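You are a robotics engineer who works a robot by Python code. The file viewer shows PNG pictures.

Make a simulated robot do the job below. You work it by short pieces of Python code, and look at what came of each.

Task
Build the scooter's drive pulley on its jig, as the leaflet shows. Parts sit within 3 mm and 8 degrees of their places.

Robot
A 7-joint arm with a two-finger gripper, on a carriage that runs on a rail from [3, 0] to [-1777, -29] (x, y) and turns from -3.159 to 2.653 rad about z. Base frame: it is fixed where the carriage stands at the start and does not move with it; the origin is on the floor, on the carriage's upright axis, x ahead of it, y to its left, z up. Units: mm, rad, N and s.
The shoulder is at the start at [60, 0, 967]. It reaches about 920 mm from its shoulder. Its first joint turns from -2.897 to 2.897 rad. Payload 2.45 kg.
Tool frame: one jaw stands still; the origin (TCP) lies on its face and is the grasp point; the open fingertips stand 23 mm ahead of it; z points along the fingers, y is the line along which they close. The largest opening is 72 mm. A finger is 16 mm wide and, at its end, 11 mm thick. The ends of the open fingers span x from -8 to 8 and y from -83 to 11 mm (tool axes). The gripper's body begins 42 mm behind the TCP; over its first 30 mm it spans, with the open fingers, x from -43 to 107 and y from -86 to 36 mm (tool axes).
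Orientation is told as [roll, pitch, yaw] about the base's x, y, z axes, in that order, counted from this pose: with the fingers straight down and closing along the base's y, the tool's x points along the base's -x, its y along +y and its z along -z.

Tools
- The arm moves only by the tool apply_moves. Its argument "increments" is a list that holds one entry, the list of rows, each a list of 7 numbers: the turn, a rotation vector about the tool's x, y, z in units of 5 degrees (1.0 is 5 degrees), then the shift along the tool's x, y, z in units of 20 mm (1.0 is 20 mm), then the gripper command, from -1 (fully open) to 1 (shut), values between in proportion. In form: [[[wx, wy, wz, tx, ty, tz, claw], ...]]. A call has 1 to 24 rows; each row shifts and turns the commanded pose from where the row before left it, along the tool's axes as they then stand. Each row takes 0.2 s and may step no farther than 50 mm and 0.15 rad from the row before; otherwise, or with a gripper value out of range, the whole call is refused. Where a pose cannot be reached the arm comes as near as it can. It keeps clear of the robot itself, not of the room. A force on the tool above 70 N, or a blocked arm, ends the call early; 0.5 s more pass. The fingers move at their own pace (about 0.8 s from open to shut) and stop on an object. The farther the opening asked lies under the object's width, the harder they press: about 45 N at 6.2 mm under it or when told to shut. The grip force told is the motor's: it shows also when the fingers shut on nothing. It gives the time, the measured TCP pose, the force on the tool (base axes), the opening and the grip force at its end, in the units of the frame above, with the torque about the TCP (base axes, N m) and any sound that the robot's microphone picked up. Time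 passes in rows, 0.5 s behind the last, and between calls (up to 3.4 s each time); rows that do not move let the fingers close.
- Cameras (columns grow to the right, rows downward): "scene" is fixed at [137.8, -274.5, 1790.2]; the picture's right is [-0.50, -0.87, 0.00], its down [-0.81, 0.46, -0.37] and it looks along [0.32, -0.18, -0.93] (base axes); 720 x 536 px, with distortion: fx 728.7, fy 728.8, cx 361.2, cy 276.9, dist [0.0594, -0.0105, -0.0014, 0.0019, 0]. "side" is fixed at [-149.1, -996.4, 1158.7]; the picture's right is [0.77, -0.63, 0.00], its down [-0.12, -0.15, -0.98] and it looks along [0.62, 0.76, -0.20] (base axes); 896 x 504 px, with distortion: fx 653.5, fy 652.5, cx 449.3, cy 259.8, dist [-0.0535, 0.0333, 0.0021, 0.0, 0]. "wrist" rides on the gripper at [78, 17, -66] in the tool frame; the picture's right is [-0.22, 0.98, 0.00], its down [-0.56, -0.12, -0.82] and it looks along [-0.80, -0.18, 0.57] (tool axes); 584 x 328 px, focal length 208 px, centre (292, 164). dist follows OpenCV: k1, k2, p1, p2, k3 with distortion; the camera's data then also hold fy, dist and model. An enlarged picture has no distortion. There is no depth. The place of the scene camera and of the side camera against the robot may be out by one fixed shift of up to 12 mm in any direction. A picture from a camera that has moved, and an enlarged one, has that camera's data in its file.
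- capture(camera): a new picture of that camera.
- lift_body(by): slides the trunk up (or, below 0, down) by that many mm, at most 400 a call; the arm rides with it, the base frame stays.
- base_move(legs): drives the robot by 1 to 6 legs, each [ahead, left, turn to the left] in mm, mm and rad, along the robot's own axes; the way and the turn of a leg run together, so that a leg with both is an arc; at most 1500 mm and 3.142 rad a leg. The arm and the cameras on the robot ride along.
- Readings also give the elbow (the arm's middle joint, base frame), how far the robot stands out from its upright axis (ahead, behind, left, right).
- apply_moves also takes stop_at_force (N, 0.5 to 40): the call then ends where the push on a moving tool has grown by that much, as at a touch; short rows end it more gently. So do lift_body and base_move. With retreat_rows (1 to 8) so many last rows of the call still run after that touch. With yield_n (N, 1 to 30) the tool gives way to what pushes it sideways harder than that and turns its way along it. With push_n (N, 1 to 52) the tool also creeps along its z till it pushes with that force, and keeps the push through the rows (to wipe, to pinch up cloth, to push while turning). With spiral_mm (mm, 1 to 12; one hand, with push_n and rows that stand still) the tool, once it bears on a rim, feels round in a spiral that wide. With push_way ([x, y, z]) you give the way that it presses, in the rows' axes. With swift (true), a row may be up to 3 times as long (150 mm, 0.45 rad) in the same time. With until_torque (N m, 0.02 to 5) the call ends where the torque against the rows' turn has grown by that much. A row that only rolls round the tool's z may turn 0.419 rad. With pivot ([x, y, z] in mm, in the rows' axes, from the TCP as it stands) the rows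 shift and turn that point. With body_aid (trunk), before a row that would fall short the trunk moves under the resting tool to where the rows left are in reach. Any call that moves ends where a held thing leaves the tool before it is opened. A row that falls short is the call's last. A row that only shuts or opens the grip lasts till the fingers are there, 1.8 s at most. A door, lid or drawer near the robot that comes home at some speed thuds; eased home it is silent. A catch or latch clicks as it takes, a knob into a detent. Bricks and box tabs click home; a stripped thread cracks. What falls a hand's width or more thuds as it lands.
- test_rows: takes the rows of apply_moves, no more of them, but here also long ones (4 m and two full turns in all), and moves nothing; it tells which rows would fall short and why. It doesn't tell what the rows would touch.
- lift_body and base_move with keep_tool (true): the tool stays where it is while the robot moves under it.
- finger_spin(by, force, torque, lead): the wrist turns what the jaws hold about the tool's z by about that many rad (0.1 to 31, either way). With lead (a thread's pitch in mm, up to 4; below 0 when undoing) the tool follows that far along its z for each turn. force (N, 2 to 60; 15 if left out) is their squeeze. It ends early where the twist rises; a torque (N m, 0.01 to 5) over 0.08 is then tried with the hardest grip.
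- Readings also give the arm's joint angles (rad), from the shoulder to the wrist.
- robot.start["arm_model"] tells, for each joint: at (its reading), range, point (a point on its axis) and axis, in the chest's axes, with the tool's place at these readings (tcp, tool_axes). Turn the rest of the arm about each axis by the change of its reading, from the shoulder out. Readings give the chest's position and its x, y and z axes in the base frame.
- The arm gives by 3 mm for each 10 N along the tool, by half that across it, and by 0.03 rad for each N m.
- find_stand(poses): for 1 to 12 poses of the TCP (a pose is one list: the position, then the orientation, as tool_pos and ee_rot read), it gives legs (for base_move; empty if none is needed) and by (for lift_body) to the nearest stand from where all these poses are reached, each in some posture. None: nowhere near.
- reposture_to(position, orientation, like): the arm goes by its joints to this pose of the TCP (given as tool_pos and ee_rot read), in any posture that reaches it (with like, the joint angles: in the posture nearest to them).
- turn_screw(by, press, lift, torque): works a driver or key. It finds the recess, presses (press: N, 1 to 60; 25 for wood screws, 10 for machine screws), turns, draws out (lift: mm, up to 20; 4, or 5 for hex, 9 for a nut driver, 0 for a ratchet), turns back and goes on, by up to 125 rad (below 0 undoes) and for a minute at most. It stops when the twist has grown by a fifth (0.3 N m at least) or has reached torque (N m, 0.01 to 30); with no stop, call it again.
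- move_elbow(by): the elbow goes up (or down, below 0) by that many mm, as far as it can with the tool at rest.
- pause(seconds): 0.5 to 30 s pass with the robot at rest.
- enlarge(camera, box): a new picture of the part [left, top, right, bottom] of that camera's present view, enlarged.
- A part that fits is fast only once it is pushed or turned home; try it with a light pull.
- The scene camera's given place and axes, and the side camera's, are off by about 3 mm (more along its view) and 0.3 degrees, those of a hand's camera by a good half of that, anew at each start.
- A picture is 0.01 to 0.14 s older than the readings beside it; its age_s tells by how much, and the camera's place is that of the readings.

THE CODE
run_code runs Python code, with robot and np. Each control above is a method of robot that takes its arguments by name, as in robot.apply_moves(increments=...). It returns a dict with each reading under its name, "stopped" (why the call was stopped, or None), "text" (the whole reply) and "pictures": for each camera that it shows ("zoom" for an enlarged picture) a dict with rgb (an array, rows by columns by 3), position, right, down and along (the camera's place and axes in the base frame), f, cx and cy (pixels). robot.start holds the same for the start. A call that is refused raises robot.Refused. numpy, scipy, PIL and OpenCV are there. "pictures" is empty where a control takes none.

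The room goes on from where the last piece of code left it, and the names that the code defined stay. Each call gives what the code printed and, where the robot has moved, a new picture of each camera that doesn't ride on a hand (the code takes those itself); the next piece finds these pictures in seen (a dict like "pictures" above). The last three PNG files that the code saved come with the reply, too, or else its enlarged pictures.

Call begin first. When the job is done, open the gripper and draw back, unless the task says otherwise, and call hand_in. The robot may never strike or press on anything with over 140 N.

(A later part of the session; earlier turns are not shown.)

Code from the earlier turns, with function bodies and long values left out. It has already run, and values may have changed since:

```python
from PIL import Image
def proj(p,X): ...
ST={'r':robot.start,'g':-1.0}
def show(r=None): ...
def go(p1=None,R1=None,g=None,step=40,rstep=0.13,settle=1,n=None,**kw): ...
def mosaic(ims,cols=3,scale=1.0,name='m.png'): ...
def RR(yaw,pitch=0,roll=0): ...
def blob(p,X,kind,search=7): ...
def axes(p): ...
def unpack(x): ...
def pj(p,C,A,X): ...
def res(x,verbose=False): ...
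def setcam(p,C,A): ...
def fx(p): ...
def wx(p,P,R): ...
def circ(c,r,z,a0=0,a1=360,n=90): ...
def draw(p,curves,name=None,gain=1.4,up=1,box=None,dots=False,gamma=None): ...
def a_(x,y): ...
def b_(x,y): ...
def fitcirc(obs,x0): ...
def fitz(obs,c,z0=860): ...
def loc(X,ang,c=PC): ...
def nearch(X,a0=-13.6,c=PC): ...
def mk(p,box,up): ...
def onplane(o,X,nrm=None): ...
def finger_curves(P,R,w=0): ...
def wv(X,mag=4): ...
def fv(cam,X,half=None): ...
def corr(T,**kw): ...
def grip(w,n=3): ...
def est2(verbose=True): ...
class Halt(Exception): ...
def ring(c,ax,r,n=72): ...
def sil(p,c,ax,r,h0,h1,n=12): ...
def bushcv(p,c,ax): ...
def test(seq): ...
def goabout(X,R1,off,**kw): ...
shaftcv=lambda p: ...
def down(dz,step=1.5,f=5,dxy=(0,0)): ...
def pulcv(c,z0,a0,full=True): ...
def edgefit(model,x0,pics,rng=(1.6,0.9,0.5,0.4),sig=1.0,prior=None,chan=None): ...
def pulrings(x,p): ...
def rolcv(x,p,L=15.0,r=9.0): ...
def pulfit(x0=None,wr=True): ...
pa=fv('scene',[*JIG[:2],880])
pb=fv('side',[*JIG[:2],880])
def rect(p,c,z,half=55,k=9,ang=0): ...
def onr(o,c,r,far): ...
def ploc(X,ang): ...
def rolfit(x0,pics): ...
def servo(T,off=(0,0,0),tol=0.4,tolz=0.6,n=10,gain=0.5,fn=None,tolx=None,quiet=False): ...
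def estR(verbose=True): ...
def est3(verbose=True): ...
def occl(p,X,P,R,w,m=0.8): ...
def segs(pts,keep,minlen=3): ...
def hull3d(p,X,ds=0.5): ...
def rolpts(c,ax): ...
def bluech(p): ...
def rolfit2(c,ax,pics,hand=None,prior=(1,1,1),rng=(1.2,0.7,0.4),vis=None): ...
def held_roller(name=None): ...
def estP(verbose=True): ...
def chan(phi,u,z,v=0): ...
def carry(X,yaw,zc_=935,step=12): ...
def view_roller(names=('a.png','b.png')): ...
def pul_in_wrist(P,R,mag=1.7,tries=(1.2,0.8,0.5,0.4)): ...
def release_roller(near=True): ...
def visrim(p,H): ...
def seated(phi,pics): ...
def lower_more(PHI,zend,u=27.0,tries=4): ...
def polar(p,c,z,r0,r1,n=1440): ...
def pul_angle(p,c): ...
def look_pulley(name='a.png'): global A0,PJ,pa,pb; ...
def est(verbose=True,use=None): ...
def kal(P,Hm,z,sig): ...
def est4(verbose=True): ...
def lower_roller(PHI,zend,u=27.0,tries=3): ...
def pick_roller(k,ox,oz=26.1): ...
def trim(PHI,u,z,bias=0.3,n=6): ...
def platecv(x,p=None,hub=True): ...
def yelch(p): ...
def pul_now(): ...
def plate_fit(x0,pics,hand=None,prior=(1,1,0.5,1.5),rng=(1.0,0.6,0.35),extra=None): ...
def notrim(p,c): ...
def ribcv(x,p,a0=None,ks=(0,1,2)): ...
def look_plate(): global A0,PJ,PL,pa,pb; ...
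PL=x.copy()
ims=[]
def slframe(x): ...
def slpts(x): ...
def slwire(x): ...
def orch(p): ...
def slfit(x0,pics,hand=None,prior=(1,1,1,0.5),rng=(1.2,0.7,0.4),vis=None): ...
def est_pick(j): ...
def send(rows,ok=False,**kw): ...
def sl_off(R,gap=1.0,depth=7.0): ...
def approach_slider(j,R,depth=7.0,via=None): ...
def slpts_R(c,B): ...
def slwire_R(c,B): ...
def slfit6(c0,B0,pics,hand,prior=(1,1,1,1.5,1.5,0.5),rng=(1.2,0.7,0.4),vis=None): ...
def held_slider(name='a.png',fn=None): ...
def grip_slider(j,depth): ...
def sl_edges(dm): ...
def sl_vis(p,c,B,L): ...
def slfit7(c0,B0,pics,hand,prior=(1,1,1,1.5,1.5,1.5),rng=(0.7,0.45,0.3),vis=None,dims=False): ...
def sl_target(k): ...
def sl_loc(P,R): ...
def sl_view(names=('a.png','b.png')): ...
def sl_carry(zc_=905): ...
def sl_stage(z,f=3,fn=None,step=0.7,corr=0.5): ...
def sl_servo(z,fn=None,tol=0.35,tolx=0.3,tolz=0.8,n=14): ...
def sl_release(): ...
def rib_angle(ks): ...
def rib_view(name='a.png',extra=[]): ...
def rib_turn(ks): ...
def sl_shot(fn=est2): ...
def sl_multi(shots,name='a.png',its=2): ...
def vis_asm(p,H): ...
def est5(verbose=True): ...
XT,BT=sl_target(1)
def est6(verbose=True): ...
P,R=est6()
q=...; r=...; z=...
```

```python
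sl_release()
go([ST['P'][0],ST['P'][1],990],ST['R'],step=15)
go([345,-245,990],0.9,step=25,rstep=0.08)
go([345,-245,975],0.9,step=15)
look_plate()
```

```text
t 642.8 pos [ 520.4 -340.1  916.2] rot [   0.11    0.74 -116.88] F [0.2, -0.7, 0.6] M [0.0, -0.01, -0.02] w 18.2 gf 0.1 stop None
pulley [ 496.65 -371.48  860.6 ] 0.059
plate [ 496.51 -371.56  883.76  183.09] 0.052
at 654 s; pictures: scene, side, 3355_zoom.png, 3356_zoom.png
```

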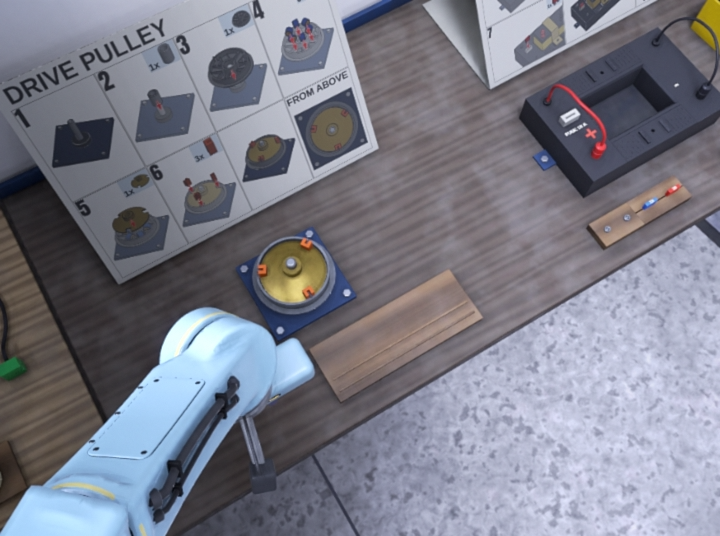

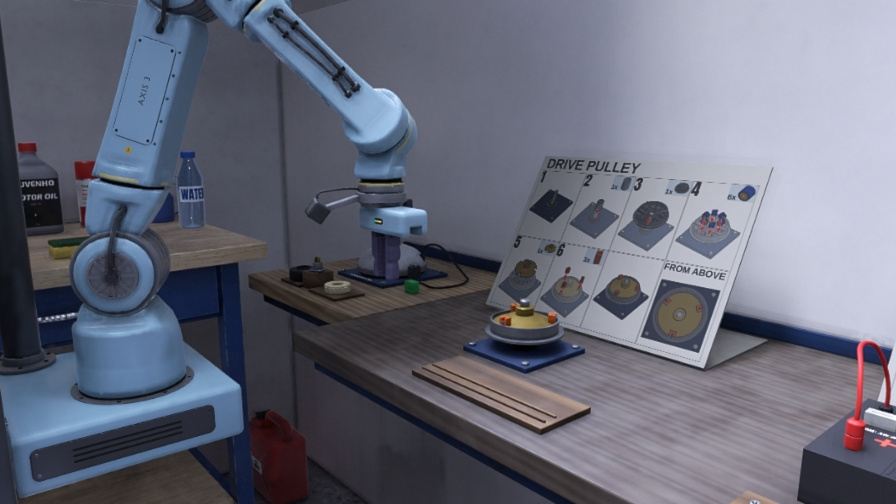

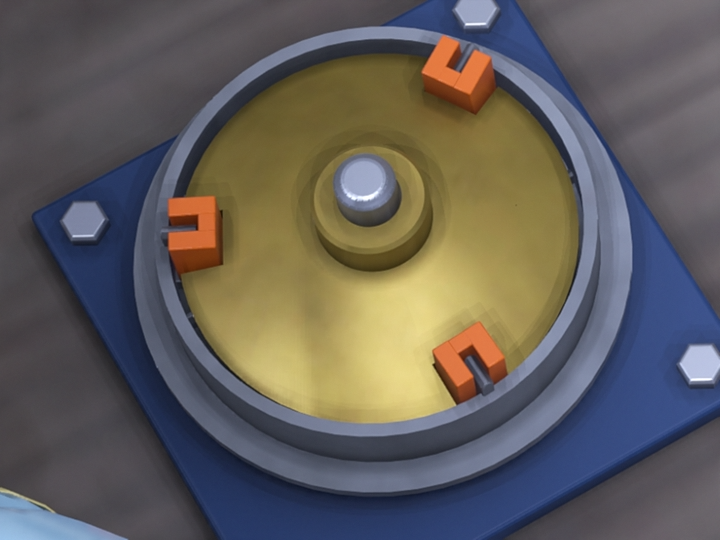

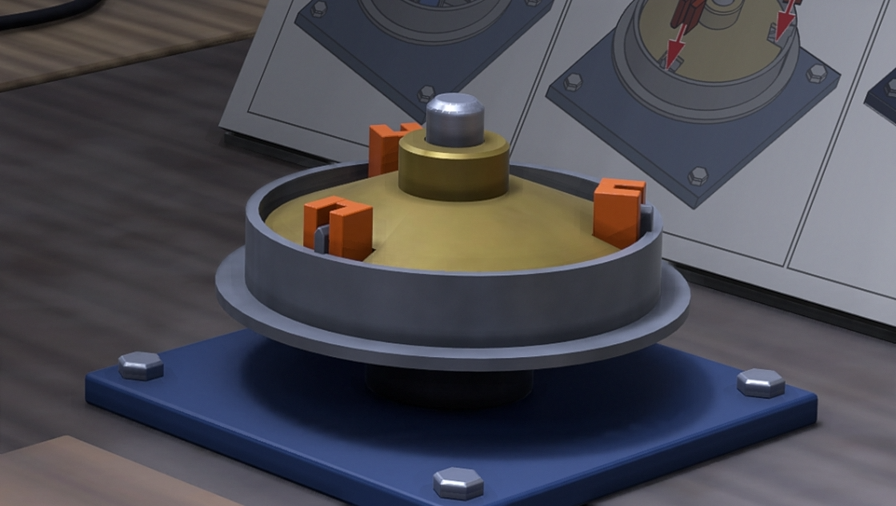

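```python
Ux=np.array([[-5,-6],[5,-6],[5,-2],[-2,-2],[-2,2],[5,2],[5,6],[-5,6],[-5,-6]],float)
allc=[]
for k in range(3):
    a=PL[3]+120*k
    def m(x,p,a=a):
        t=np.radians(a+x[3]); u=np.array([np.cos(t),np.sin(t),0]); v=np.array([-u[1],u[0],0]); c=chan(a,x[0],x[2],x[1]); out=[]
        for i in (0,1,5,6,7):
            s=np.linspace(0.12,0.88,12)[:,None]; q=Ux[i]*(1-s)+Ux[i+1]*s; pts=c+q[:,:1]*u*0.99+q[:,1:]*v*0.99
            out+=segs(pts,vis_asm(p,pts+[0,0,0.3]))
        return out
    x,e=edgefit(m,[40,0,40,0],[pa,pb],rng=(1.2,0.7,0.4),prior=[2,2,2,4])
    print('slider at',round(a%360,1),'deg: radius, side, top, turn',x,round(e,3)); allc.append((m,x))
ims=[draw(p,sum([m(x,p) for m,x in allc],[]),gain=1.1,up=1.2) for p in (pa,pb)]
mosaic(ims,2,1,'a.png')
from PIL import Image
z=robot.enlarge(camera='side',box=[530,235,730,360])['pictures']['zoom']['rgb']; Image.fromarray(np.clip(z*1.4,0,255).astype('uint8')).save('b.png')
s0=robot.start['pictures']; n1=robot.capture(camera='scene')['pictures']['scene']['rgb']; n2=robot.capture(camera='side')['pictures']['side']['rgb']
top=np.hstack([s0['scene']['rgb'],n1]); bot=np.hstack([s0['side']['rgb'],n2]); W=max(top.shape[1],bot.shape[1])
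Image.fromarray(np.vstack([np.pad(top,((0,0),(0,W-top.shape[1]),(0,0))),bot])).save('c.png')
```

```text
slider at 183.1 deg: radius, side, top, turn [40.13 -0.08 39.57  0.43] 0.092
slider at 303.1 deg: radius, side, top, turn [40.06 -0.07 40.12  5.52] 0.084
Traceback (most recent call last):
  File "code105", line 11, in <module>
    x,e=edgefit(m,[40,0,40,0],[pa,pb],rng=(1.2,0.7,0.4),prior=[2,2,2,4])
        ~~~~~~~^^^^^^^^^^^^^^^^^^^^^^^^^^^^^^^^^^^^^^^^^^^^^^^^^^^^^^^^^
  File "code42", line 29, in edgefit
    s=least_squares(lambda d:f(x+d),np.zeros(len(x)),loss='cauchy',f_scale=0.15,diff_step=None); x=x+s.x
  File "code42", line 29, in <lambda>
    s=least_squares(lambda d:f(x+d),np.zeros(len(x)),loss='cauchy',f_scale=0.15,diff_step=None); x=x+s.x
                             ~^^^^^
  File "code42", line 26, in f
    q=proj(p,np.vstack(model(y,p))); r.append(((q-t[0])*t[1]).sum(1)/t[2]*t[3])
                                                ~^~~~~
ValueError: operands could not be broadcast together with shapes (43,2) (39,2)
at 654 s; pictures: none, as the robot has not moved
```

```python
allc=[]; tiles=[]
for k in range(3):
    a=PL[3]+120*k
    Lp=np.vstack([Ux[i]*(1-s)+Ux[i+1]*s for i in (0,1,5,6,7) for s in np.linspace(0.12,0.88,12)]).reshape(5,12,2)*0.99
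    def W_(x,q,a=a):
        t=np.radians(a+x[3]); u=np.array([np.cos(t),np.sin(t),0]); v=np.array([-u[1],u[0],0]); return chan(a,x[0],x[2],x[1])+q[:,:1]*u+q[:,1:]*v
    x0=[40,0,40,0]; V={id(p):sum([segs(q,vis_asm(p,W_(x0,q)+[0,0,0.3])) for q in Lp],[]) for p in (pa,pb)}
    def m(x,p,V=V,W_=W_): return [W_(x,q) for q in V[id(p)]]
    x,e=edgefit(m,x0,[pa,pb],rng=(0.9,0.6,0.4),prior=[2,2,2,4])
    print('slider at',round(a%360,1),'deg: radius, side, top, turn',x,round(e,3)); allc.append((m,x))
    for p in (pa,pb):
        u,v=proj(p,chan(a,40,36))[0].round().astype(int); v=max(v,55)
        tiles.append(draw(p,m(x,p),gain=1.2,up=4,box=[u-55,v-55,u+55,v+55]))
mosaic(tiles[0::2]+tiles[1::2],3,2,'a.png')
from PIL import Image
z=robot.enlarge(camera='side',box=[530,235,730,360])['pictures']['zoom']['rgb']; Image.fromarray(np.clip(z*1.4,0,255).astype('uint8')).save('b.png')
s0=robot.start['pictures']; n1=robot.capture(camera='scene')['pictures']['scene']['rgb']; n2=robot.capture(camera='side')['pictures']['side']['rgb']
top=np.hstack([s0['scene']['rgb'],n1]); bot=np.hstack([s0['side']['rgb'],n2]); W=max(top.shape[1],bot.shape[1])
Image.fromarray(np.vstack([np.pad(top,((0,0),(0,W-top.shape[1]),(0,0))),bot])).save('c.png')
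```

```text
slider at 183.1 deg: radius, side, top, turn [40.13 -0.09 39.56  0.43] 0.08
slider at 303.1 deg: radius, side, top, turn [40.06 -0.06 40.11  5.51] 0.084
slider at 63.1 deg: radius, side, top, turn [39.57  0.88 40.08  0.  ] 0.046
at 654 s; pictures: b.png, c.png
```

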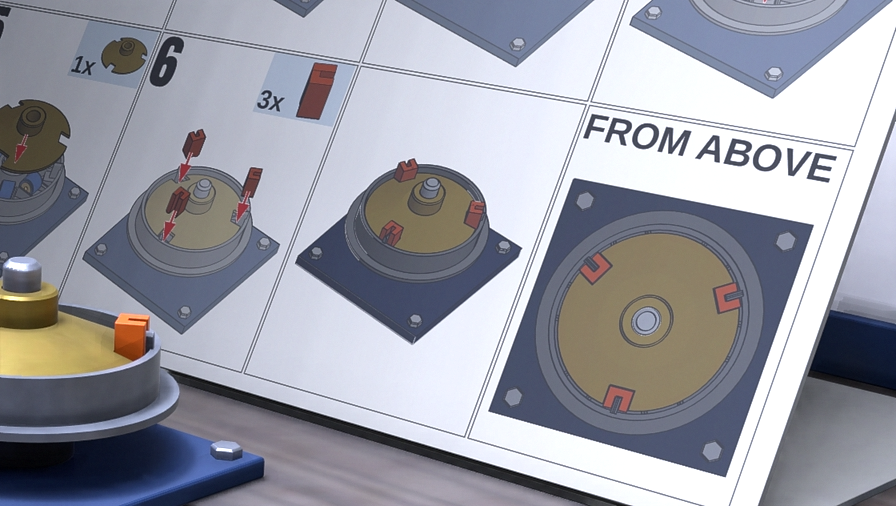

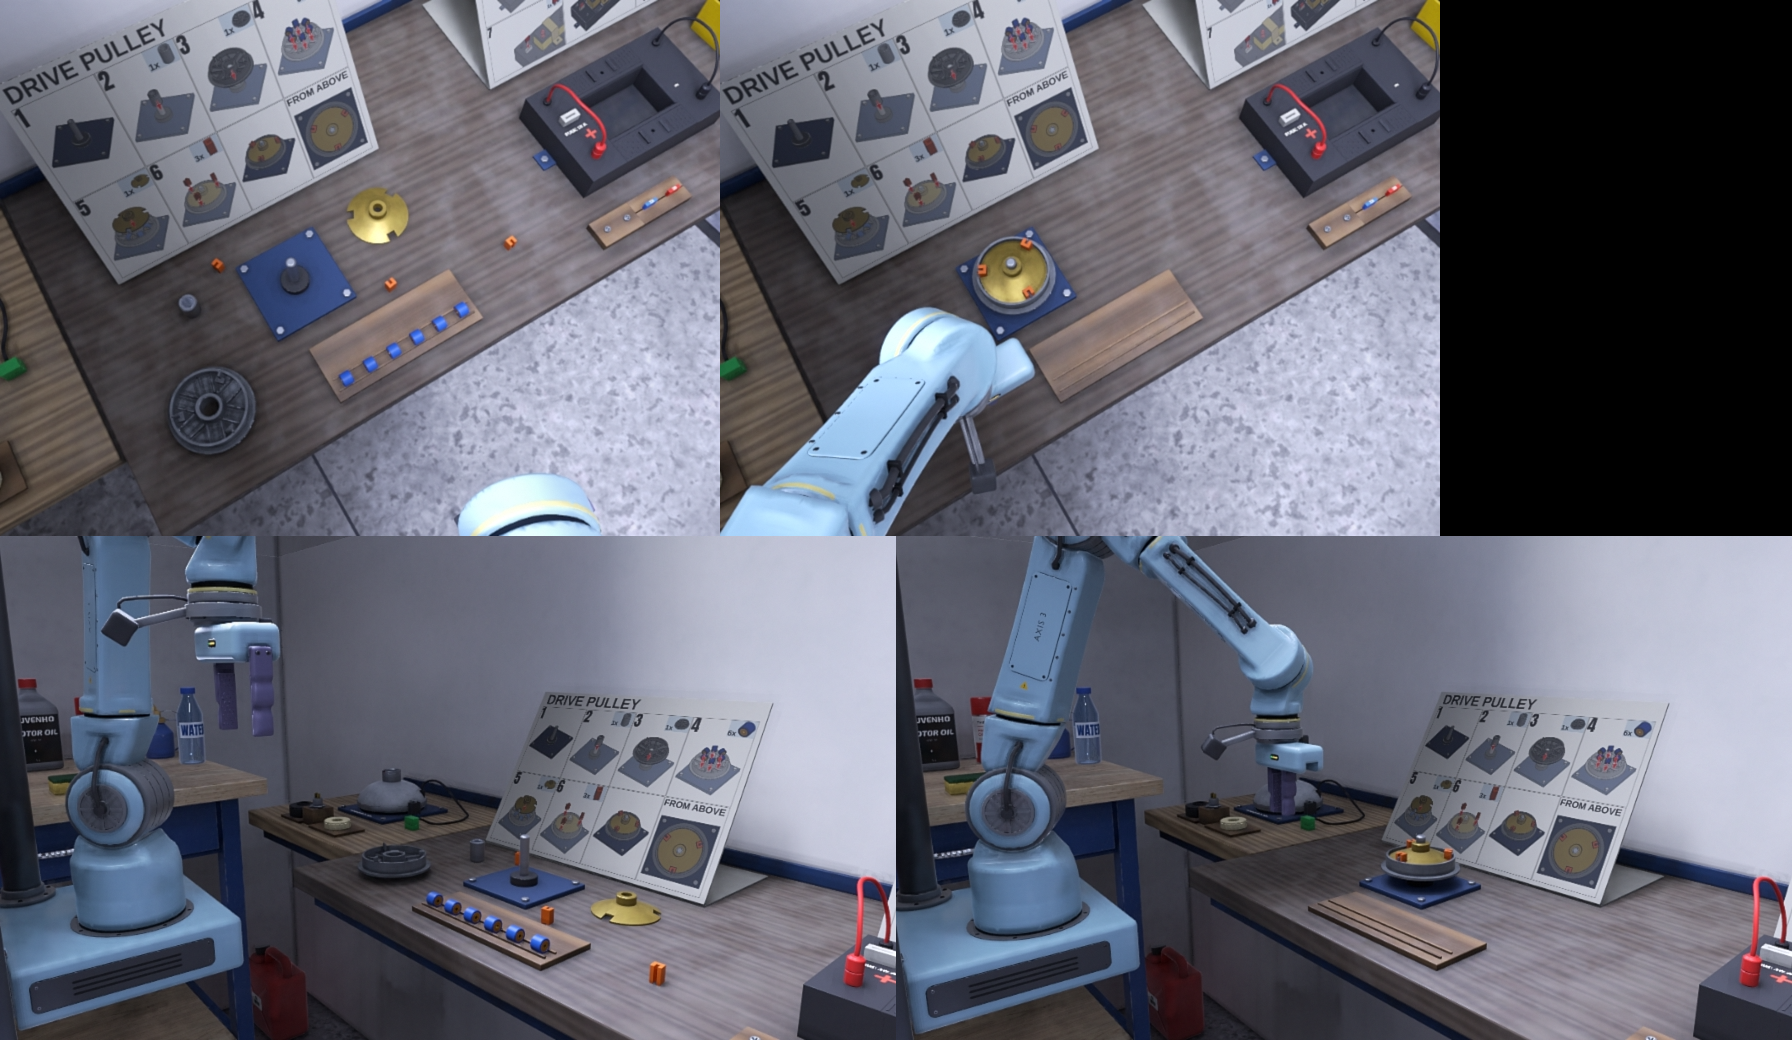

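```python
mosaic(tiles[0::2]+tiles[1::2],3,1,'d.png')
```

```text
at 654 s; pictures: d.png
```

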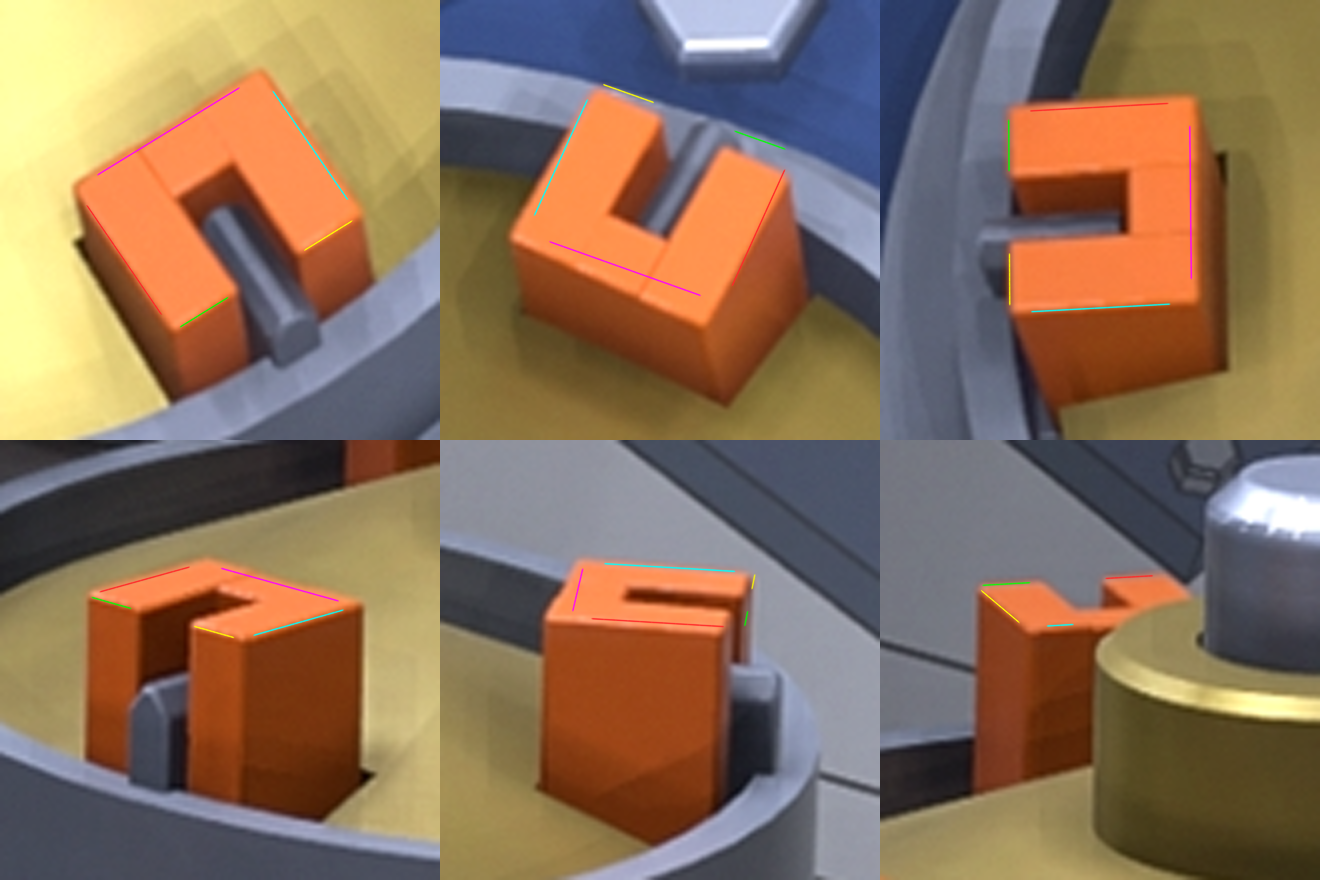

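```python
tiles=[]
for k,x0 in enumerate(([39.9,0,39.7,0],[39.2,0,40,0],[39.5,0.8,40,0])):
    m,_=allc[k]; a=PL[3]+120*k
    x,e=edgefit(m,x0,[pa,pb],rng=(0.6,0.45,0.35),prior=[2,2,2,4],chan=orch)
    print('slider at',round(a%360,1),'deg: radius, side, top, turn',x,round(e,3))
    for p in (pa,pb):
        u,v=proj(p,chan(a,40,36))[0].round().astype(int); v=max(v,55)
        tiles.append(draw(p,m(x,p),gain=1.2,up=4,box=[u-55,v-55,u+55,v+55]))
mosaic(tiles[0::2]+tiles[1::2],3,1,'d.png')
go([335,-235,1030],0.9,g=-1,step=12,settle=4); show()
r=robot.pause(seconds=2); print(r['gripper_width'])
look_plate()
```

```text
slider at 183.1 deg: radius, side, top, turn [40.09  0.22 39.67  0.82] 0.113
slider at 303.1 deg: radius, side, top, turn [39.55  0.67 39.49 -0.09] 0.04
slider at 63.1 deg: radius, side, top, turn [39.76  0.86 40.09 -1.1 ] 0.036
t 655.8 pos [ 333.9 -236.3 1029.2] rot [0.17 0.17 1.2 ] F [-0.2, 0.1, 0.2] M [0.0, 0.01, 0.0] w 71.7 gf 0.0 stop None
71.7
pulley [ 496.65 -371.48  860.6 ] 0.058
plate [ 496.5  -371.55  883.77  183.09] 0.052
at 658 s; pictures: scene, side, d.png
```

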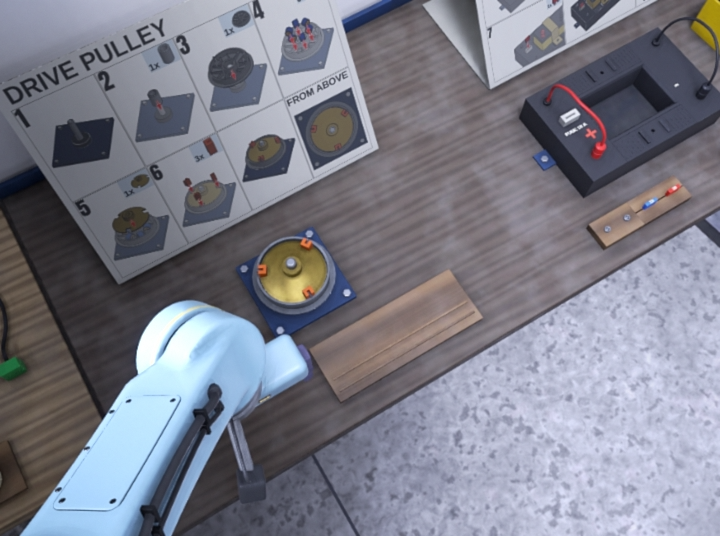

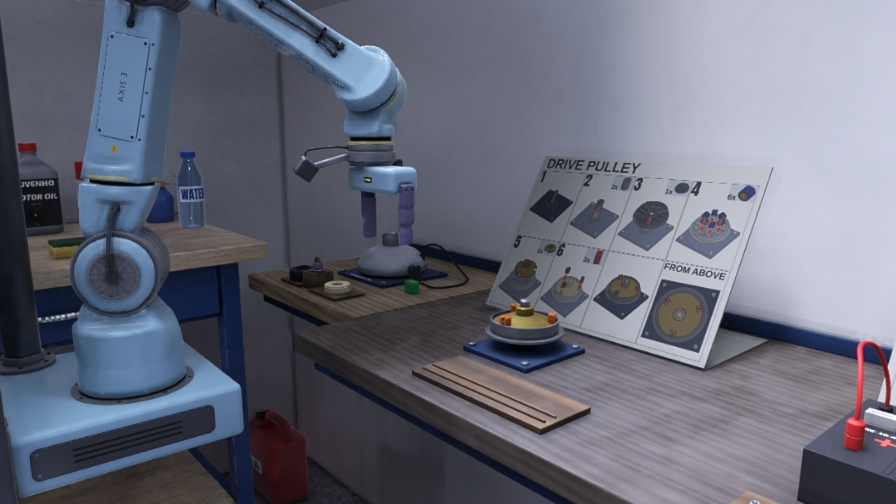

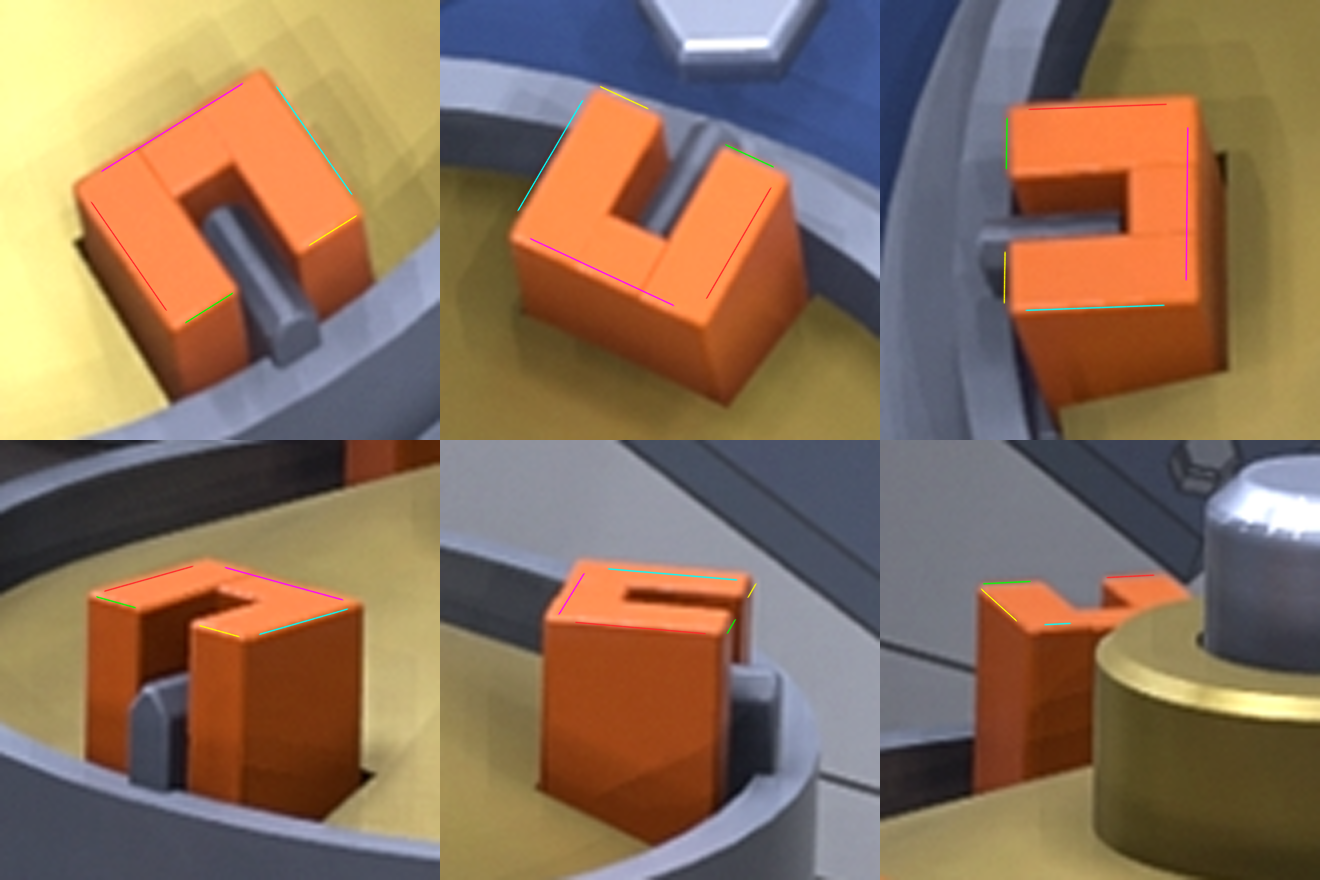

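Request:
hand_in()

```text
Handed in.
```

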